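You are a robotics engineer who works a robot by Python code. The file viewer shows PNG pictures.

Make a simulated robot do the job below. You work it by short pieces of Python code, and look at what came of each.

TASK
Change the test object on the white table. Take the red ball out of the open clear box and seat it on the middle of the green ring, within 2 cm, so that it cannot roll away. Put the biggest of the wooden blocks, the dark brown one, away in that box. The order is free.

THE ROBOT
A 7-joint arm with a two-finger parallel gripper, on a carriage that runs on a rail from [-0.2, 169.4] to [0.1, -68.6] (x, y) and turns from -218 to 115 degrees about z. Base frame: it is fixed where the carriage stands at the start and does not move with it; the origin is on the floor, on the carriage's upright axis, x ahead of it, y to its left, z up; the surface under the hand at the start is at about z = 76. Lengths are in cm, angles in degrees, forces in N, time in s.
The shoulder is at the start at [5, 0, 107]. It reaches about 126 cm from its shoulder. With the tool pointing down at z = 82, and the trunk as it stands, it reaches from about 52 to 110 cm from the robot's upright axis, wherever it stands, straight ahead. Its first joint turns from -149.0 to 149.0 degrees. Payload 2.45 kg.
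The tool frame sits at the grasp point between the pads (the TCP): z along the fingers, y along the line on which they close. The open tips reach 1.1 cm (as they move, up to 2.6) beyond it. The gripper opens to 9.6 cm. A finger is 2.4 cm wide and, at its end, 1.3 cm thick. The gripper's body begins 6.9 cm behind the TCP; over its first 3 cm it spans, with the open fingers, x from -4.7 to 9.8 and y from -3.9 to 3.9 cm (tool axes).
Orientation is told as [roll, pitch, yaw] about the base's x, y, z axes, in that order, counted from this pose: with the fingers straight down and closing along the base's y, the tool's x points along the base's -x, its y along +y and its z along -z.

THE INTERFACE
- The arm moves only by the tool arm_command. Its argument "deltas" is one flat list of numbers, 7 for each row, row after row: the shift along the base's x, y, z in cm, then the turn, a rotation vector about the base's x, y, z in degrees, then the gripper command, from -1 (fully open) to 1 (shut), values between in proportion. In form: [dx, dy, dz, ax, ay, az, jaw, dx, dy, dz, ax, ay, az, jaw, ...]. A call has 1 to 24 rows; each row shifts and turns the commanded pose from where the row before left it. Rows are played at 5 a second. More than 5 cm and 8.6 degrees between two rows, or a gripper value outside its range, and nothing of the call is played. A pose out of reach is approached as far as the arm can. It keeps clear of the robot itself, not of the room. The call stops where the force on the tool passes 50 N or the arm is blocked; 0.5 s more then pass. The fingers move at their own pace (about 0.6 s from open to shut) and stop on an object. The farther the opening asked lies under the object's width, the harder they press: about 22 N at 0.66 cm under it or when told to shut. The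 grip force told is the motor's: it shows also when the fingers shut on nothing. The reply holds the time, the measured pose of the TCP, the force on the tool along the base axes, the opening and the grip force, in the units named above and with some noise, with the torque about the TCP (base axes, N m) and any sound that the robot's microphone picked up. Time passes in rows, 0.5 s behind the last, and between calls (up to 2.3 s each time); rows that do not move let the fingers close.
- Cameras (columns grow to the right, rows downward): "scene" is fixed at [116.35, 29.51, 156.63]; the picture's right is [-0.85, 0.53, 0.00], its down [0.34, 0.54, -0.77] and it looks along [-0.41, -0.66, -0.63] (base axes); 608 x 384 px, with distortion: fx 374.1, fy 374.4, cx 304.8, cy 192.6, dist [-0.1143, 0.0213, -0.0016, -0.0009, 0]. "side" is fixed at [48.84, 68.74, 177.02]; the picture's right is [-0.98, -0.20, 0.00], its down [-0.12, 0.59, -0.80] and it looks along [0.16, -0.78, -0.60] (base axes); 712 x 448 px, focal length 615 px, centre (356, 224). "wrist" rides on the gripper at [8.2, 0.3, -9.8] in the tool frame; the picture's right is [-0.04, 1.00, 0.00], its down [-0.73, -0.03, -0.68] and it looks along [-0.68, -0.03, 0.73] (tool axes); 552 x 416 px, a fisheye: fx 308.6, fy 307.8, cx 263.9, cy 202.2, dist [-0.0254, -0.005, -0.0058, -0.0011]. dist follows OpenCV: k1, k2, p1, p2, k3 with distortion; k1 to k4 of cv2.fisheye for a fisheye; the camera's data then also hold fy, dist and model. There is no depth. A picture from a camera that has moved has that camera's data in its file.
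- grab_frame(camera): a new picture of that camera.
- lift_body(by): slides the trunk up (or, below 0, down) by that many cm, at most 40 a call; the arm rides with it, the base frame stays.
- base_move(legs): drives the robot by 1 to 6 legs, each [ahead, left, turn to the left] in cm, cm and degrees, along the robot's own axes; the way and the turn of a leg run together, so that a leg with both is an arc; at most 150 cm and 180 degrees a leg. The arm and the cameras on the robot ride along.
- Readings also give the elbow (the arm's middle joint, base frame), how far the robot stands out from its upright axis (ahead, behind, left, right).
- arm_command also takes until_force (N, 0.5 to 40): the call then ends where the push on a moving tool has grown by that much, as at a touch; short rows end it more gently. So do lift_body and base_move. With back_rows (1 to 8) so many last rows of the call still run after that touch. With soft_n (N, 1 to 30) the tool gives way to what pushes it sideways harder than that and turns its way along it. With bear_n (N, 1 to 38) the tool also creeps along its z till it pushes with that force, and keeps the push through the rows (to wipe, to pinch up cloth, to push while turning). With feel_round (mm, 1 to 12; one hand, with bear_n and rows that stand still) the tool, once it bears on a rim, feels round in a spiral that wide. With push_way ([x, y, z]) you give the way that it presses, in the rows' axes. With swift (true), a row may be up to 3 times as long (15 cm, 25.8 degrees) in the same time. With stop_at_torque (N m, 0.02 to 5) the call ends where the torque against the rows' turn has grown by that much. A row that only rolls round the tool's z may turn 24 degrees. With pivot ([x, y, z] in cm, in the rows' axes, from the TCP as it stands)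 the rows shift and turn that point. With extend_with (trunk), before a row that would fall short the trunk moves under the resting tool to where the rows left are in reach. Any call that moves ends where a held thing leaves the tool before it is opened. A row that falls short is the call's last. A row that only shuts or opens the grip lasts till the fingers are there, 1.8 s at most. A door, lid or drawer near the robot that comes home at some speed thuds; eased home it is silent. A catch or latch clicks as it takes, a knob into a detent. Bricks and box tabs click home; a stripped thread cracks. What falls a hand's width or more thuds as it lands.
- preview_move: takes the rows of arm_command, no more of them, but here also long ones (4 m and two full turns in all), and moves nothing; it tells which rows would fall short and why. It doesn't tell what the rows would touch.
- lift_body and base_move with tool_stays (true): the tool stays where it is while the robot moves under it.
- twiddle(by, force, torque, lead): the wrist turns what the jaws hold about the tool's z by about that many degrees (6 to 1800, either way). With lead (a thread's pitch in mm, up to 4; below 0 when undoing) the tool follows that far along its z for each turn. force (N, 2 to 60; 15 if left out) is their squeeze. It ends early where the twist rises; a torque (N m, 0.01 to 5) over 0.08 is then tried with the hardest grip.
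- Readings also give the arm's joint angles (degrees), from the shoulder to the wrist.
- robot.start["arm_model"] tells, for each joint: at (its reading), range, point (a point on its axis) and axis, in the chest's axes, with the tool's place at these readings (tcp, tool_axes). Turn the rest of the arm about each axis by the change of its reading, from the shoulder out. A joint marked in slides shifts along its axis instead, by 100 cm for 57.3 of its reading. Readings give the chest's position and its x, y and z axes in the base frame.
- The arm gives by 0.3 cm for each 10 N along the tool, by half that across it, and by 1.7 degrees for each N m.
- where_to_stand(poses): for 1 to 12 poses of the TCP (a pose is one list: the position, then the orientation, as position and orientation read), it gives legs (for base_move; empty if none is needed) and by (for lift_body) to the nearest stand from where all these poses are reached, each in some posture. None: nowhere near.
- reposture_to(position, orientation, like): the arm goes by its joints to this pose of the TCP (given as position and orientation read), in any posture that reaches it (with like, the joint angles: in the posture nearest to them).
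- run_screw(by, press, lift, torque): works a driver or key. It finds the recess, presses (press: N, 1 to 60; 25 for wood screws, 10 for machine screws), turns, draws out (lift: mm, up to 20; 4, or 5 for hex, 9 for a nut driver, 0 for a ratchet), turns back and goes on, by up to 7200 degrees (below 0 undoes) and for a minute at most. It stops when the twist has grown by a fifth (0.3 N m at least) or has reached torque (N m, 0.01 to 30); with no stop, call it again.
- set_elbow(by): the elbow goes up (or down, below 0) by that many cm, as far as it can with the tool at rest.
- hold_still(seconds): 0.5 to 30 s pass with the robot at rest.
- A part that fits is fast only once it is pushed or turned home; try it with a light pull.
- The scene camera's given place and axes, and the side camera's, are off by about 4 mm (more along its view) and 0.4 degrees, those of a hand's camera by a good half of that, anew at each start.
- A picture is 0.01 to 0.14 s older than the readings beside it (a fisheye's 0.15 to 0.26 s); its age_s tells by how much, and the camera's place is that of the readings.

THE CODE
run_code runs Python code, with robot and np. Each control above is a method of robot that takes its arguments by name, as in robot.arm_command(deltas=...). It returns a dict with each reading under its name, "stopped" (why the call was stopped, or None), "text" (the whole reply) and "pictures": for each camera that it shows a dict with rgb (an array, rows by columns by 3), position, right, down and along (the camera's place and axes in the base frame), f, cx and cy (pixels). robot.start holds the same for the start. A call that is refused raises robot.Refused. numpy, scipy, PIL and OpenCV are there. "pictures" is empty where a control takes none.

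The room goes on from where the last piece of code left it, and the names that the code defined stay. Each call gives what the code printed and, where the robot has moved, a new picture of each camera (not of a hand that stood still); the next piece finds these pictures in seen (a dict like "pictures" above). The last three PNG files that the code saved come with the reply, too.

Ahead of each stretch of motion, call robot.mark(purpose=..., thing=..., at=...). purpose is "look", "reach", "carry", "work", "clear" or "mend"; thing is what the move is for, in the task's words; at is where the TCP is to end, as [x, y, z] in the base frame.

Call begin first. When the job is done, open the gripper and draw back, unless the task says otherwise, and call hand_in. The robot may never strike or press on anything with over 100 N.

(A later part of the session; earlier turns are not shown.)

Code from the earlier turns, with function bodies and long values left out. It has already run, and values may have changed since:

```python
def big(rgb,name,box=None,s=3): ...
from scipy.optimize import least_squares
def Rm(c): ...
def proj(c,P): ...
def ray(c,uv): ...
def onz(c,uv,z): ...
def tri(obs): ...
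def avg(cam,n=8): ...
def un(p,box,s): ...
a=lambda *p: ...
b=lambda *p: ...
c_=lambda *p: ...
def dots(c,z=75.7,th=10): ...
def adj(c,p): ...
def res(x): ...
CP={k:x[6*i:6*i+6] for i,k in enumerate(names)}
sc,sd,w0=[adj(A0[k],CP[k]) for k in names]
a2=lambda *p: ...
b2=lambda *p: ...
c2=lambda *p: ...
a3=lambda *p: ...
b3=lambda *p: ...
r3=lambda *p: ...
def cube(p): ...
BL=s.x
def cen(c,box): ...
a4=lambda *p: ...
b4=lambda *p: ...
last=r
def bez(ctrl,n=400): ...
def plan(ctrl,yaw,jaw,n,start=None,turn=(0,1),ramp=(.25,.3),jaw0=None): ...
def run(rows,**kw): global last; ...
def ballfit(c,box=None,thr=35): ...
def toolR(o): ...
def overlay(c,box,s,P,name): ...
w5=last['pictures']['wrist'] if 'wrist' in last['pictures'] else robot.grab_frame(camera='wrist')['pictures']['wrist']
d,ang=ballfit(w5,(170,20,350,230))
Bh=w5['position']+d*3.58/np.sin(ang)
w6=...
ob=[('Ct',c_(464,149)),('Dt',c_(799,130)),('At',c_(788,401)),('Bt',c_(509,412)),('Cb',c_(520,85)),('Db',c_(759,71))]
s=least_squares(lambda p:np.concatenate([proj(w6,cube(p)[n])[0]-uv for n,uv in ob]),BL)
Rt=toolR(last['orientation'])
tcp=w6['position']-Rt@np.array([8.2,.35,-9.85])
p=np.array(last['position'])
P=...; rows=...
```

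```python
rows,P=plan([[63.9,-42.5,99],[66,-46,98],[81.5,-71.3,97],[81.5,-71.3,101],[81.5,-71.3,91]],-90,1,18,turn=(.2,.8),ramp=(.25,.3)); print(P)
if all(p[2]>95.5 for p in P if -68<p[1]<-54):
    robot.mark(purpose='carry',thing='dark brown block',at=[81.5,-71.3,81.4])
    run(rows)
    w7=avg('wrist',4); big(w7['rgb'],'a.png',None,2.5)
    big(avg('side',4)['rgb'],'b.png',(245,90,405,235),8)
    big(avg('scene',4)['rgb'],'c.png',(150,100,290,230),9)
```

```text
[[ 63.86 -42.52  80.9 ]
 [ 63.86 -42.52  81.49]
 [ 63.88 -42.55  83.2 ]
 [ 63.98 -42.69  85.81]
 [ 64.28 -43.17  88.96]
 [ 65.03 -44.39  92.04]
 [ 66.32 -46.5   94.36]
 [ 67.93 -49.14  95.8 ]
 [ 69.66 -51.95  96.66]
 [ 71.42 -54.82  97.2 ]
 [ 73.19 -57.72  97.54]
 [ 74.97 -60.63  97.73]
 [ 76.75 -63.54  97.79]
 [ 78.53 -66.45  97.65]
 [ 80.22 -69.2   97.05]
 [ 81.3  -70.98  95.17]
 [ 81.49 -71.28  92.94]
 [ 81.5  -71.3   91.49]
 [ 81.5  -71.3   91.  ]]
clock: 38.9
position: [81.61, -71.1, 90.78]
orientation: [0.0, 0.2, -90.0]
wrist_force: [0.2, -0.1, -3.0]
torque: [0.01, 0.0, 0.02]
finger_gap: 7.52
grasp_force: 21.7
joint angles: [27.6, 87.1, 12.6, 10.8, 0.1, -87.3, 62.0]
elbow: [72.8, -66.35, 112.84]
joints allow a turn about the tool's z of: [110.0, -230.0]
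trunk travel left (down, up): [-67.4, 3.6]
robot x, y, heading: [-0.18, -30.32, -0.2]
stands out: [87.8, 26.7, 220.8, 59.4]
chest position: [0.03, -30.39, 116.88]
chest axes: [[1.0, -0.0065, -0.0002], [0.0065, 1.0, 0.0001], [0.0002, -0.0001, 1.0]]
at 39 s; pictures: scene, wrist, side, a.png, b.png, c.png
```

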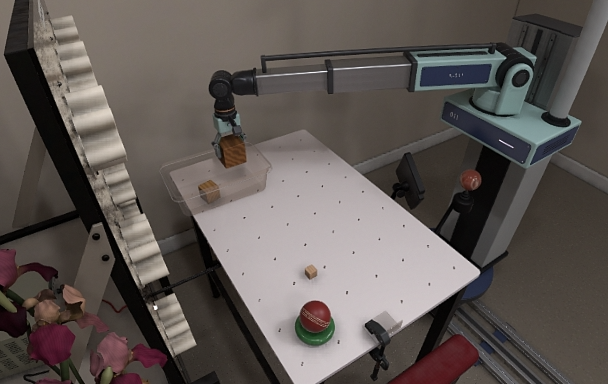

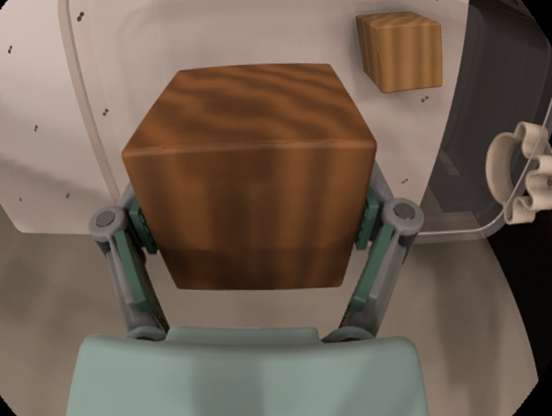

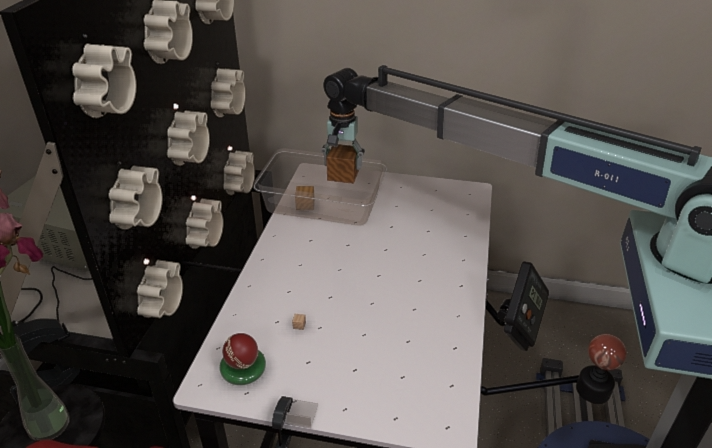

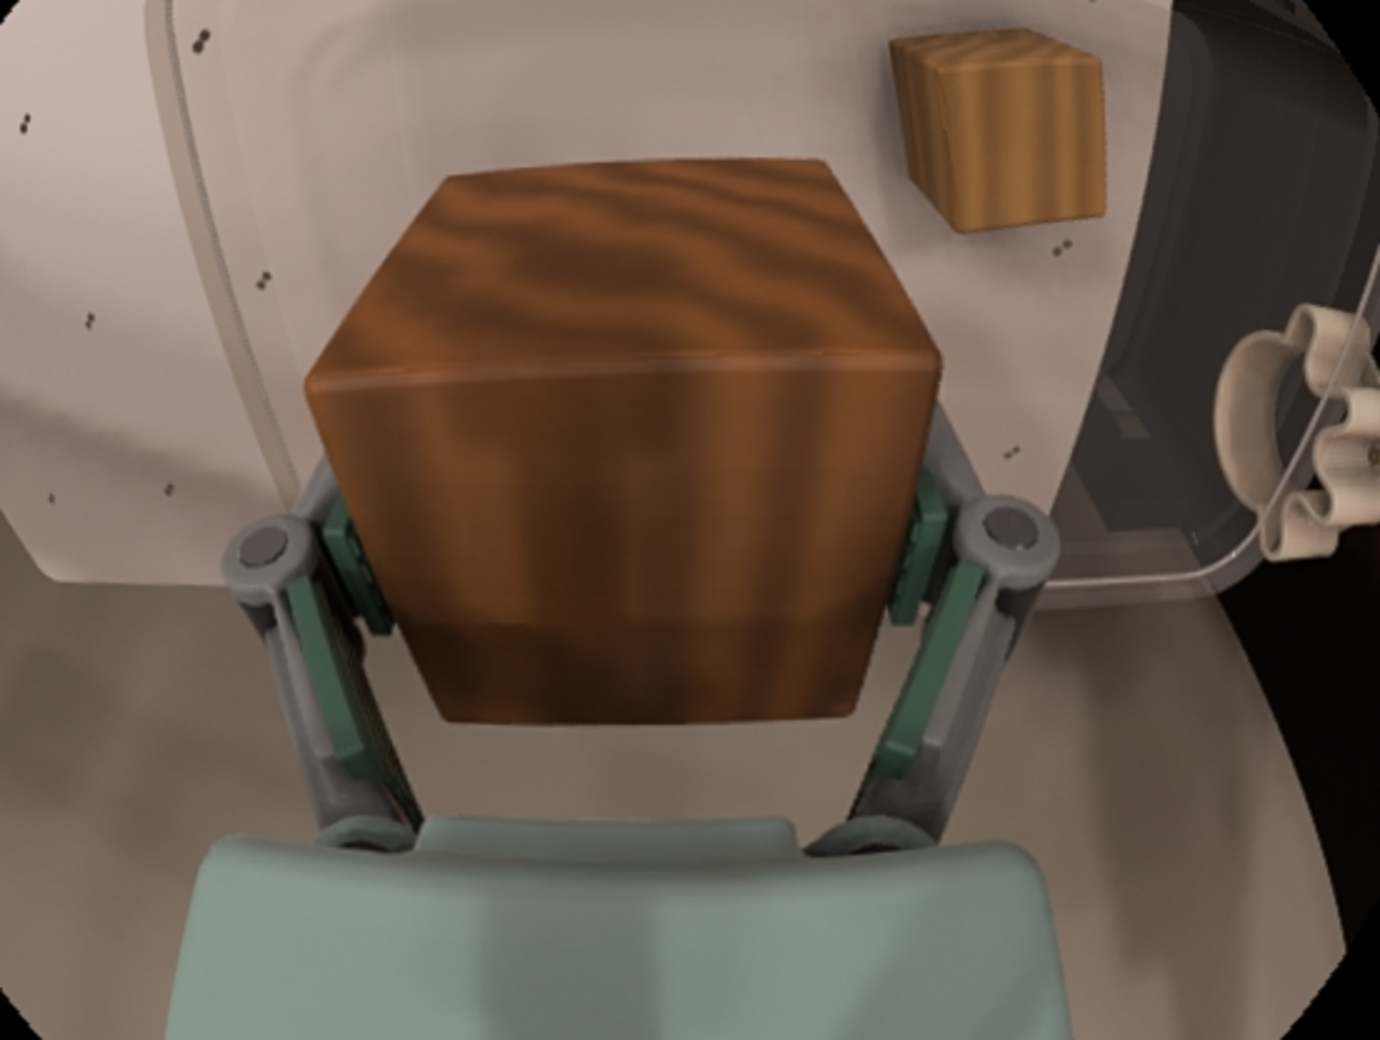

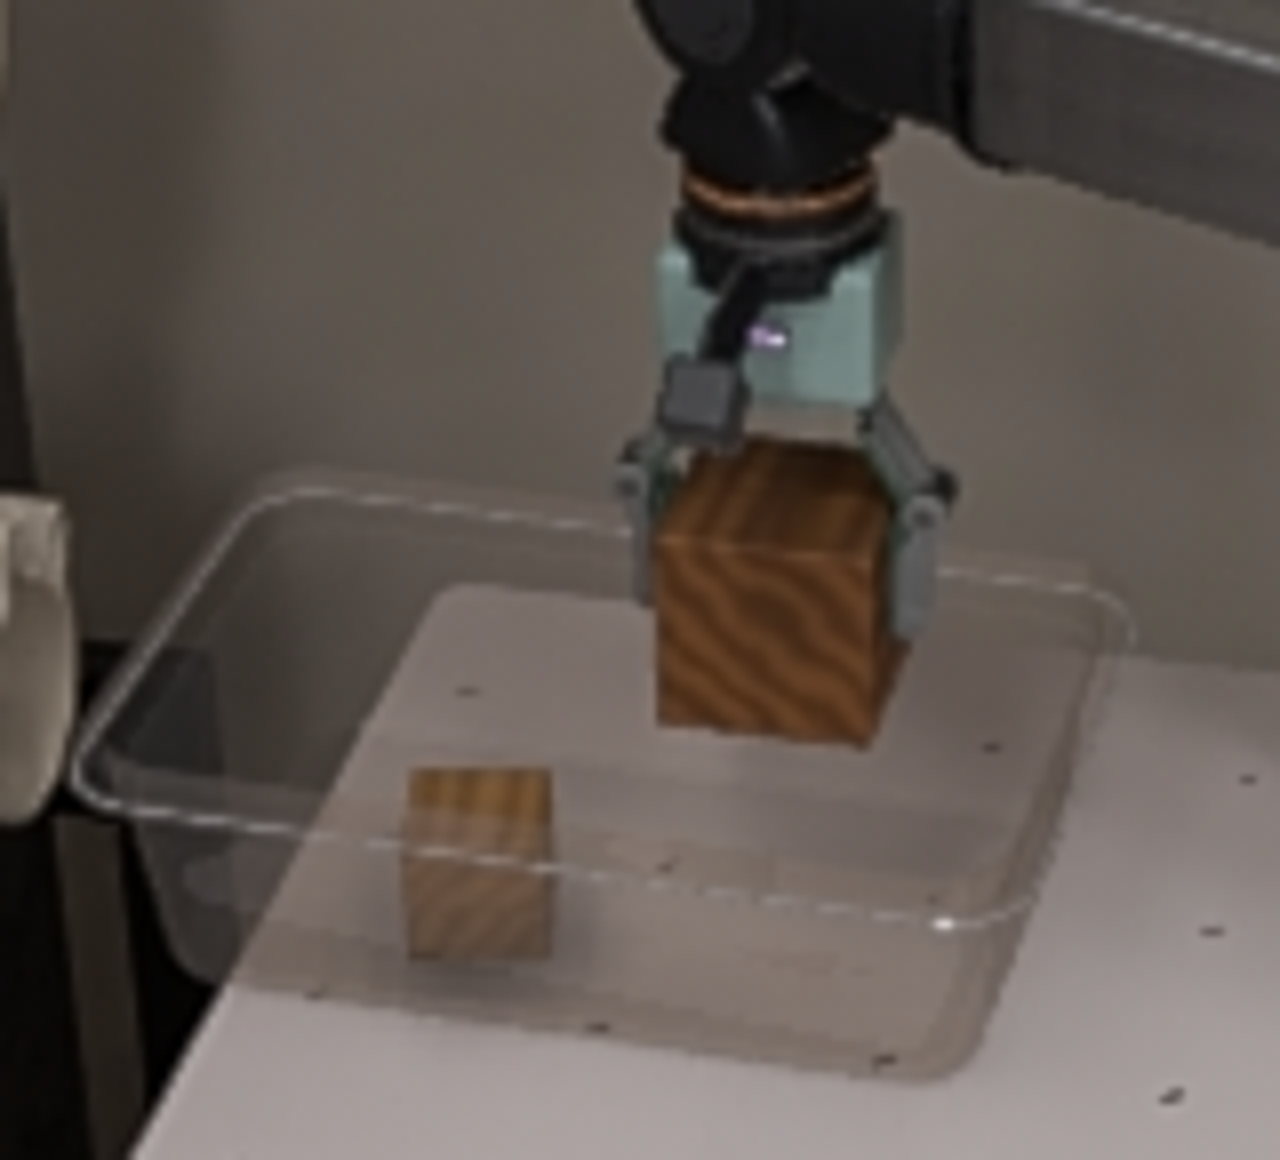

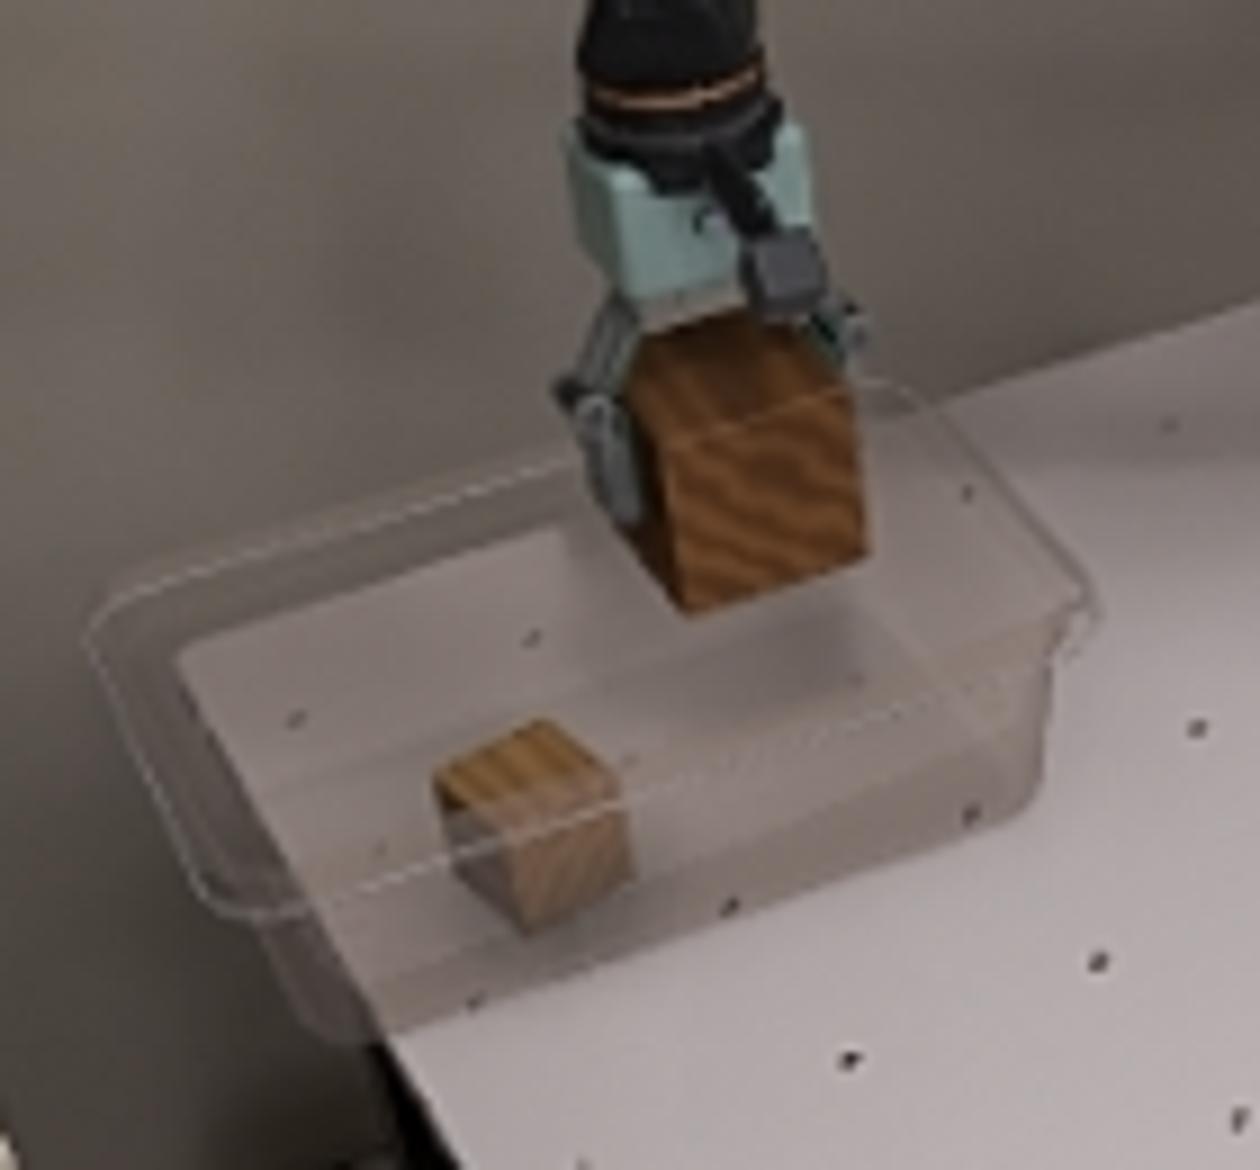

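```python
dz=[.7,1.6,2.1,2.0,1.4,.6]
run([[0,-.3*z/sum(dz),-z,0,0,0,1] for z in dz])
run([[0,0,-.16,0,0,0,1]]*14,until_force=3.5)
big(avg('side',4)['rgb'],'b.png',(245,110,405,235),8)
```

```text
clock: 40.5
position: [81.48, -71.12, 82.6]
orientation: [-0.1, 0.2, -89.9]
wrist_force: [0.3, 0.6, -3.2]
torque: [0.02, 0.02, 0.02]
finger_gap: 7.52
grasp_force: 21.9
joint angles: [27.8, 81.7, 12.8, 11.0, 0.1, -82.0, 61.7]
elbow: [73.04, -66.62, 105.78]
joints allow a turn about the tool's z of: [110.0, -230.0]
trunk travel left (down, up): [-67.4, 3.6]
robot x, y, heading: [-0.18, -30.32, -0.2]
stands out: [87.6, 26.7, 220.8, 59.4]
chest position: [0.03, -30.39, 116.88]
chest axes: [[1.0, -0.0065, -0.0002], [0.0065, 1.0, 0.0001], [0.0002, -0.0001, 1.0]]
clock: 43.1
position: [81.61, -71.23, 81.19]
orientation: [0.0, 0.1, -89.9]
wrist_force: [-0.1, -0.3, -1.1]
torque: [-0.03, -0.01, 0.02]
finger_gap: 7.52
grasp_force: 22.0
joint angles: [27.8, 80.9, 12.9, 11.1, 0.1, -81.1, 61.7]
elbow: [73.04, -66.93, 104.28]
joints allow a turn about the tool's z of: [110.0, -230.0]
trunk travel left (down, up): [-67.4, 3.6]
robot x, y, heading: [-0.18, -30.32, -0.2]
stands out: [87.7, 26.7, 220.8, 59.4]
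chest position: [0.02, -30.38, 116.87]
chest axes: [[1.0, -0.0065, -0.0001], [0.0065, 1.0, 0.0001], [0.0001, -0.0001, 1.0]]
stopped in row 11: the force on the tool changed by as much as was asked; the commanded pose now lies on the row's line, as far along as the tool got
at 43 s; pictures: scene, wrist, side, b.png
```

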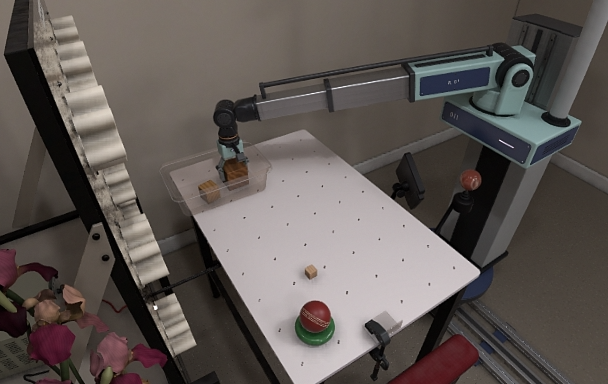

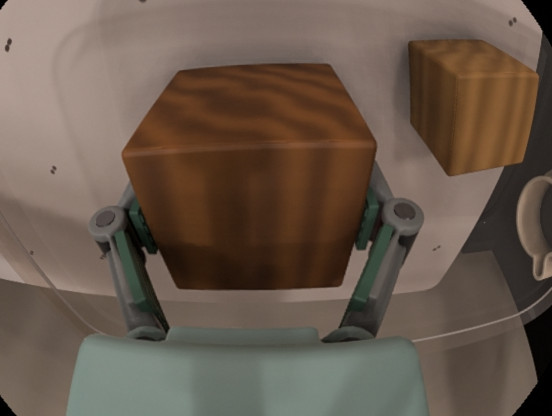

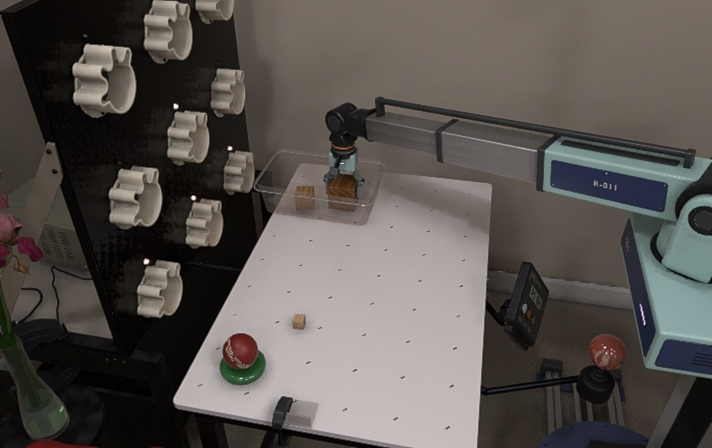

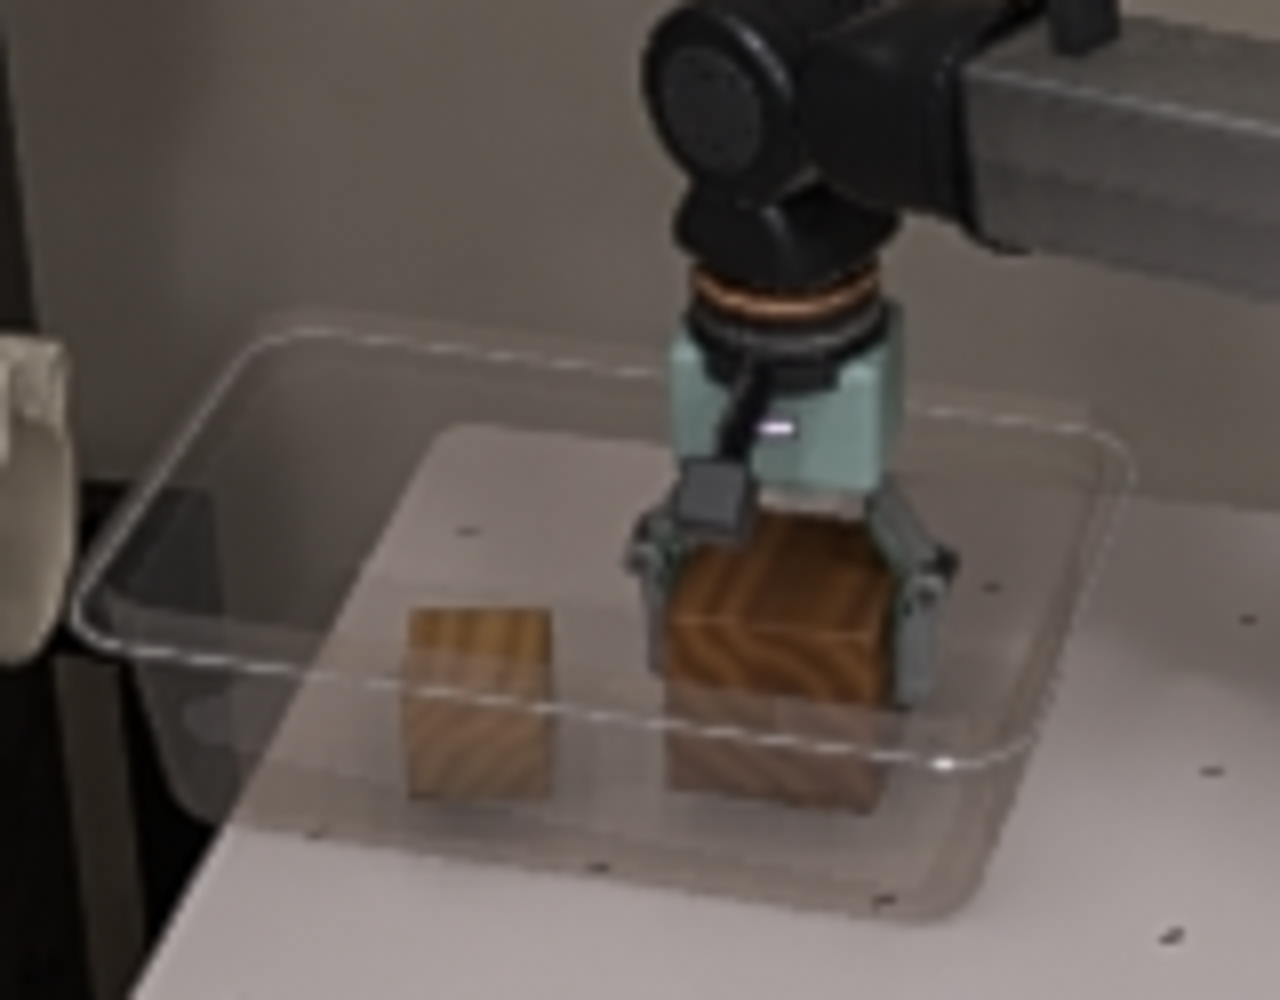

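```python
robot.mark(purpose='clear',thing='dark brown block',at=[81.6,-71.2,102])
run([[0,0,0,0,0,0,-1]]+[[0,0,z,0,0,0,-1] for z in (.6,1.7,2.8,3.6,3.8,3.6,2.7,1.5,.5)])
sF=adj(avg('side',8),CP['side']); cF=adj(avg('scene',8),CP['scene'])
d1,a1=ballfit(sF,(215,325,270,375)); d2,a2_=ballfit(cF,(295,295,340,338))
u1,u2=proj(sF,sF['position']+d1*50)[0],proj(cF,cF['position']+d2*50)[0]
print('ball',tri([(sF,u1),(cF,u2)]),onz(sF,u1,81.45),onz(cF,u2,81.45),'ring was 89.07,-9.28')
def pair(c0,c1,box,s,name):
    im=np.hstack([c0['rgb'][box[1]:box[3],box[0]:box[2]],c1['rgb'][box[1]:box[3],box[0]:box[2]]]); big(im,name,None,s)
pair(sd,sF,(170,130,640,448),1.9,'a.png'); pair(sc,cF,(150,120,500,384),2.4,'b.png'); pair(sd,sF,(205,320,285,400),9,'c.png')
```

```text
clock: 45.8
position: [81.37, -71.46, 102.01]
orientation: [0.0, 0.1, -89.9]
wrist_force: [0.6, -0.6, -0.4]
torque: [0.0, -0.01, 0.0]
finger_gap: 9.56
grasp_force: 0.1
joint angles: [27.9, 94.6, 12.6, 10.9, 0.1, -94.7, 61.6]
elbow: [72.67, -66.82, 122.92]
joints allow a turn about the tool's z of: [110.0, -230.0]
trunk travel left (down, up): [-67.4, 3.6]
robot x, y, heading: [-0.18, -30.32, -0.2]
stands out: [88.6, 26.7, 220.8, 59.4]
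chest position: [0.01, -30.38, 116.88]
chest axes: [[1.0, -0.0065, 0.0], [0.0065, 1.0, 0.0], [0.0, 0.0, 1.0]]
ball (array([89.05, -9.34, 81.72]), [array([ 0.1, -0.1]), array([0. , 0.1])]) [89.17 -9.52 81.45] [88.94 -9.51 81.45] ring was 89.07,-9.28
at 46 s; pictures: scene, wrist, side, a.png, b.png, c.png
```

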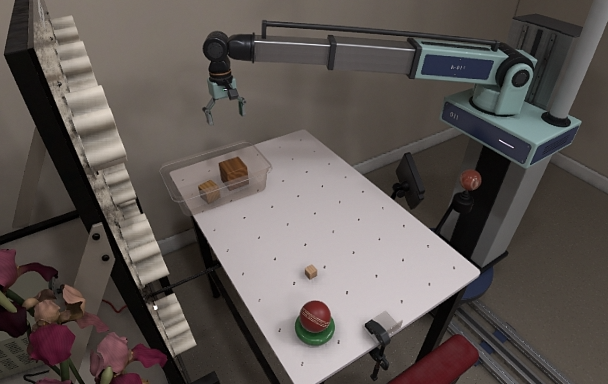

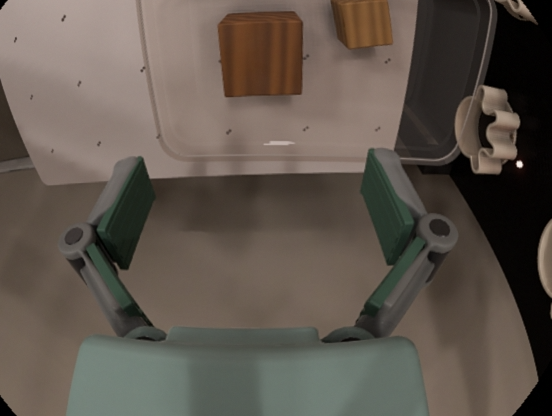

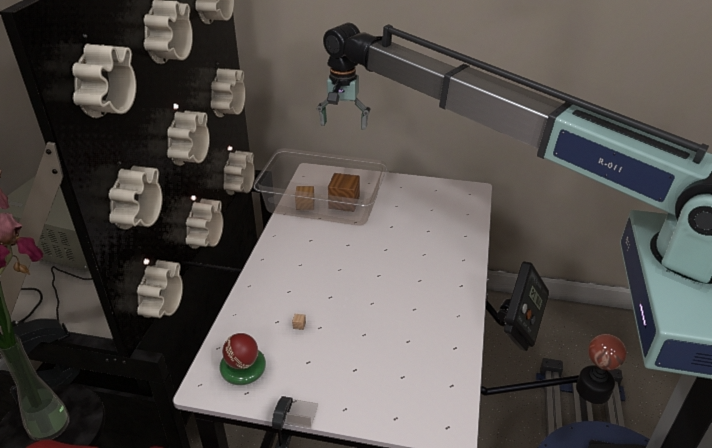

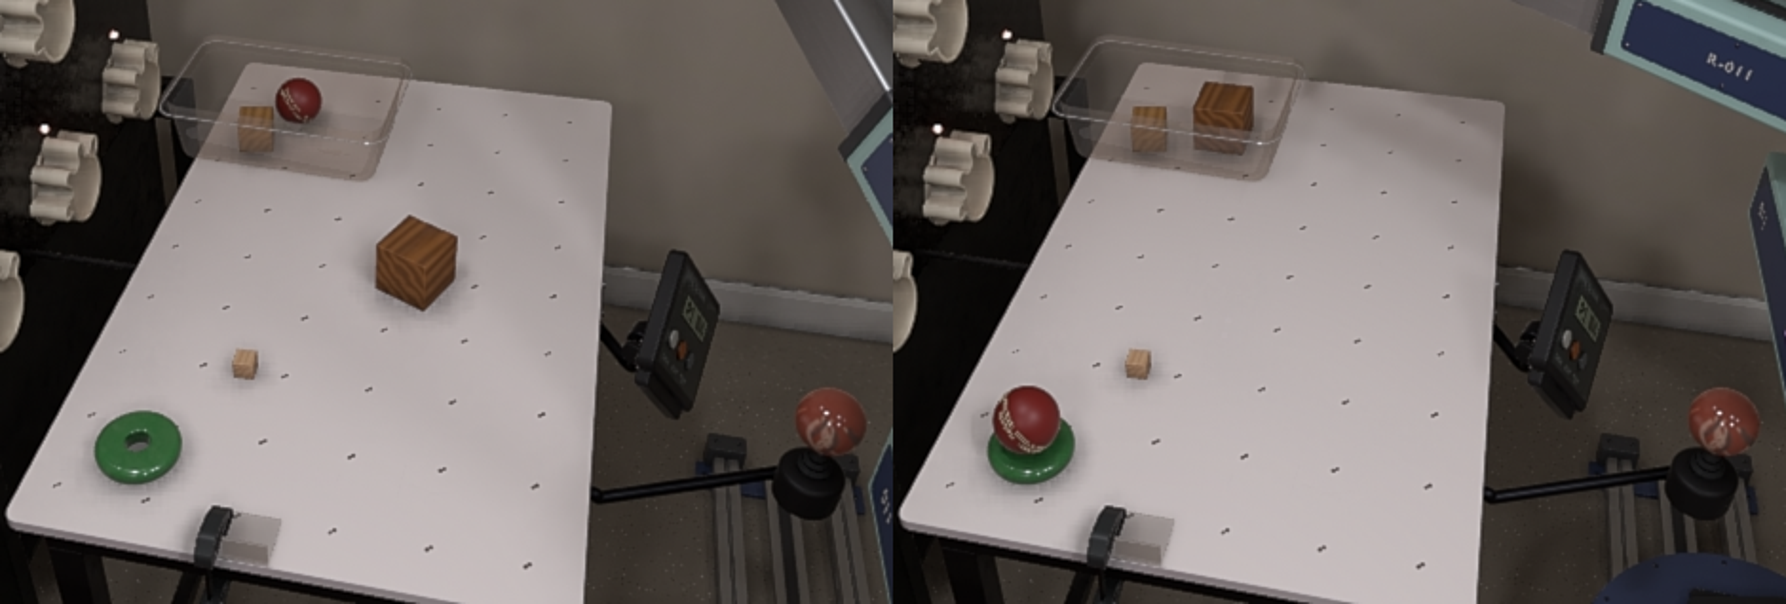

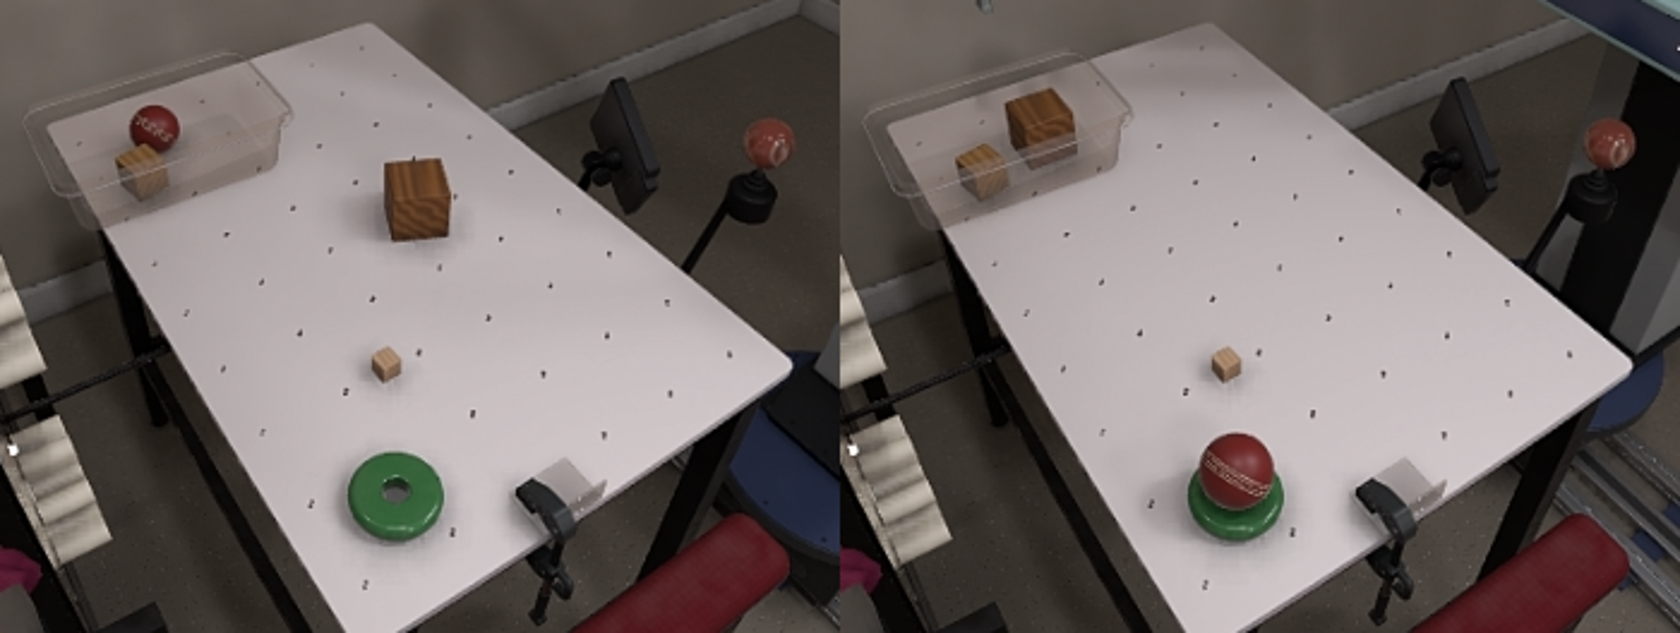

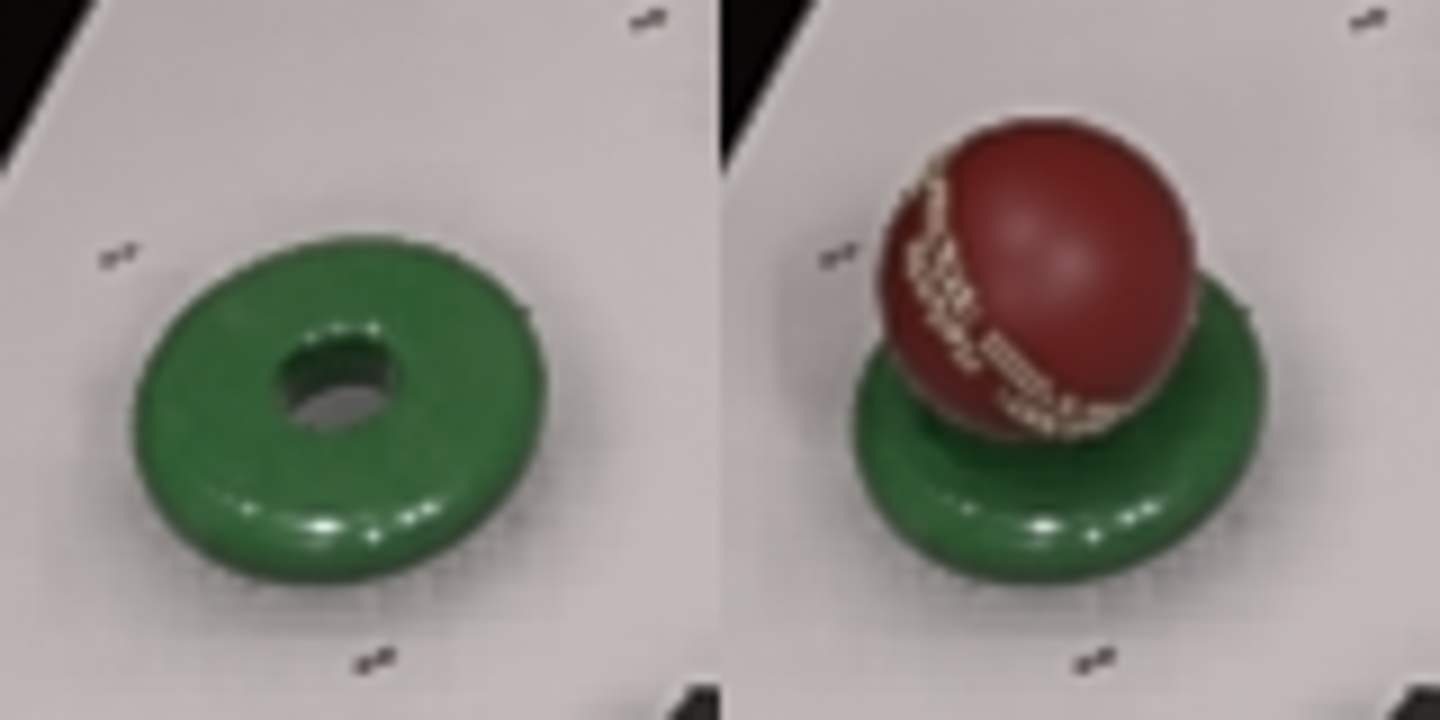

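Request:
hand_in()

```text
Handed in.
```

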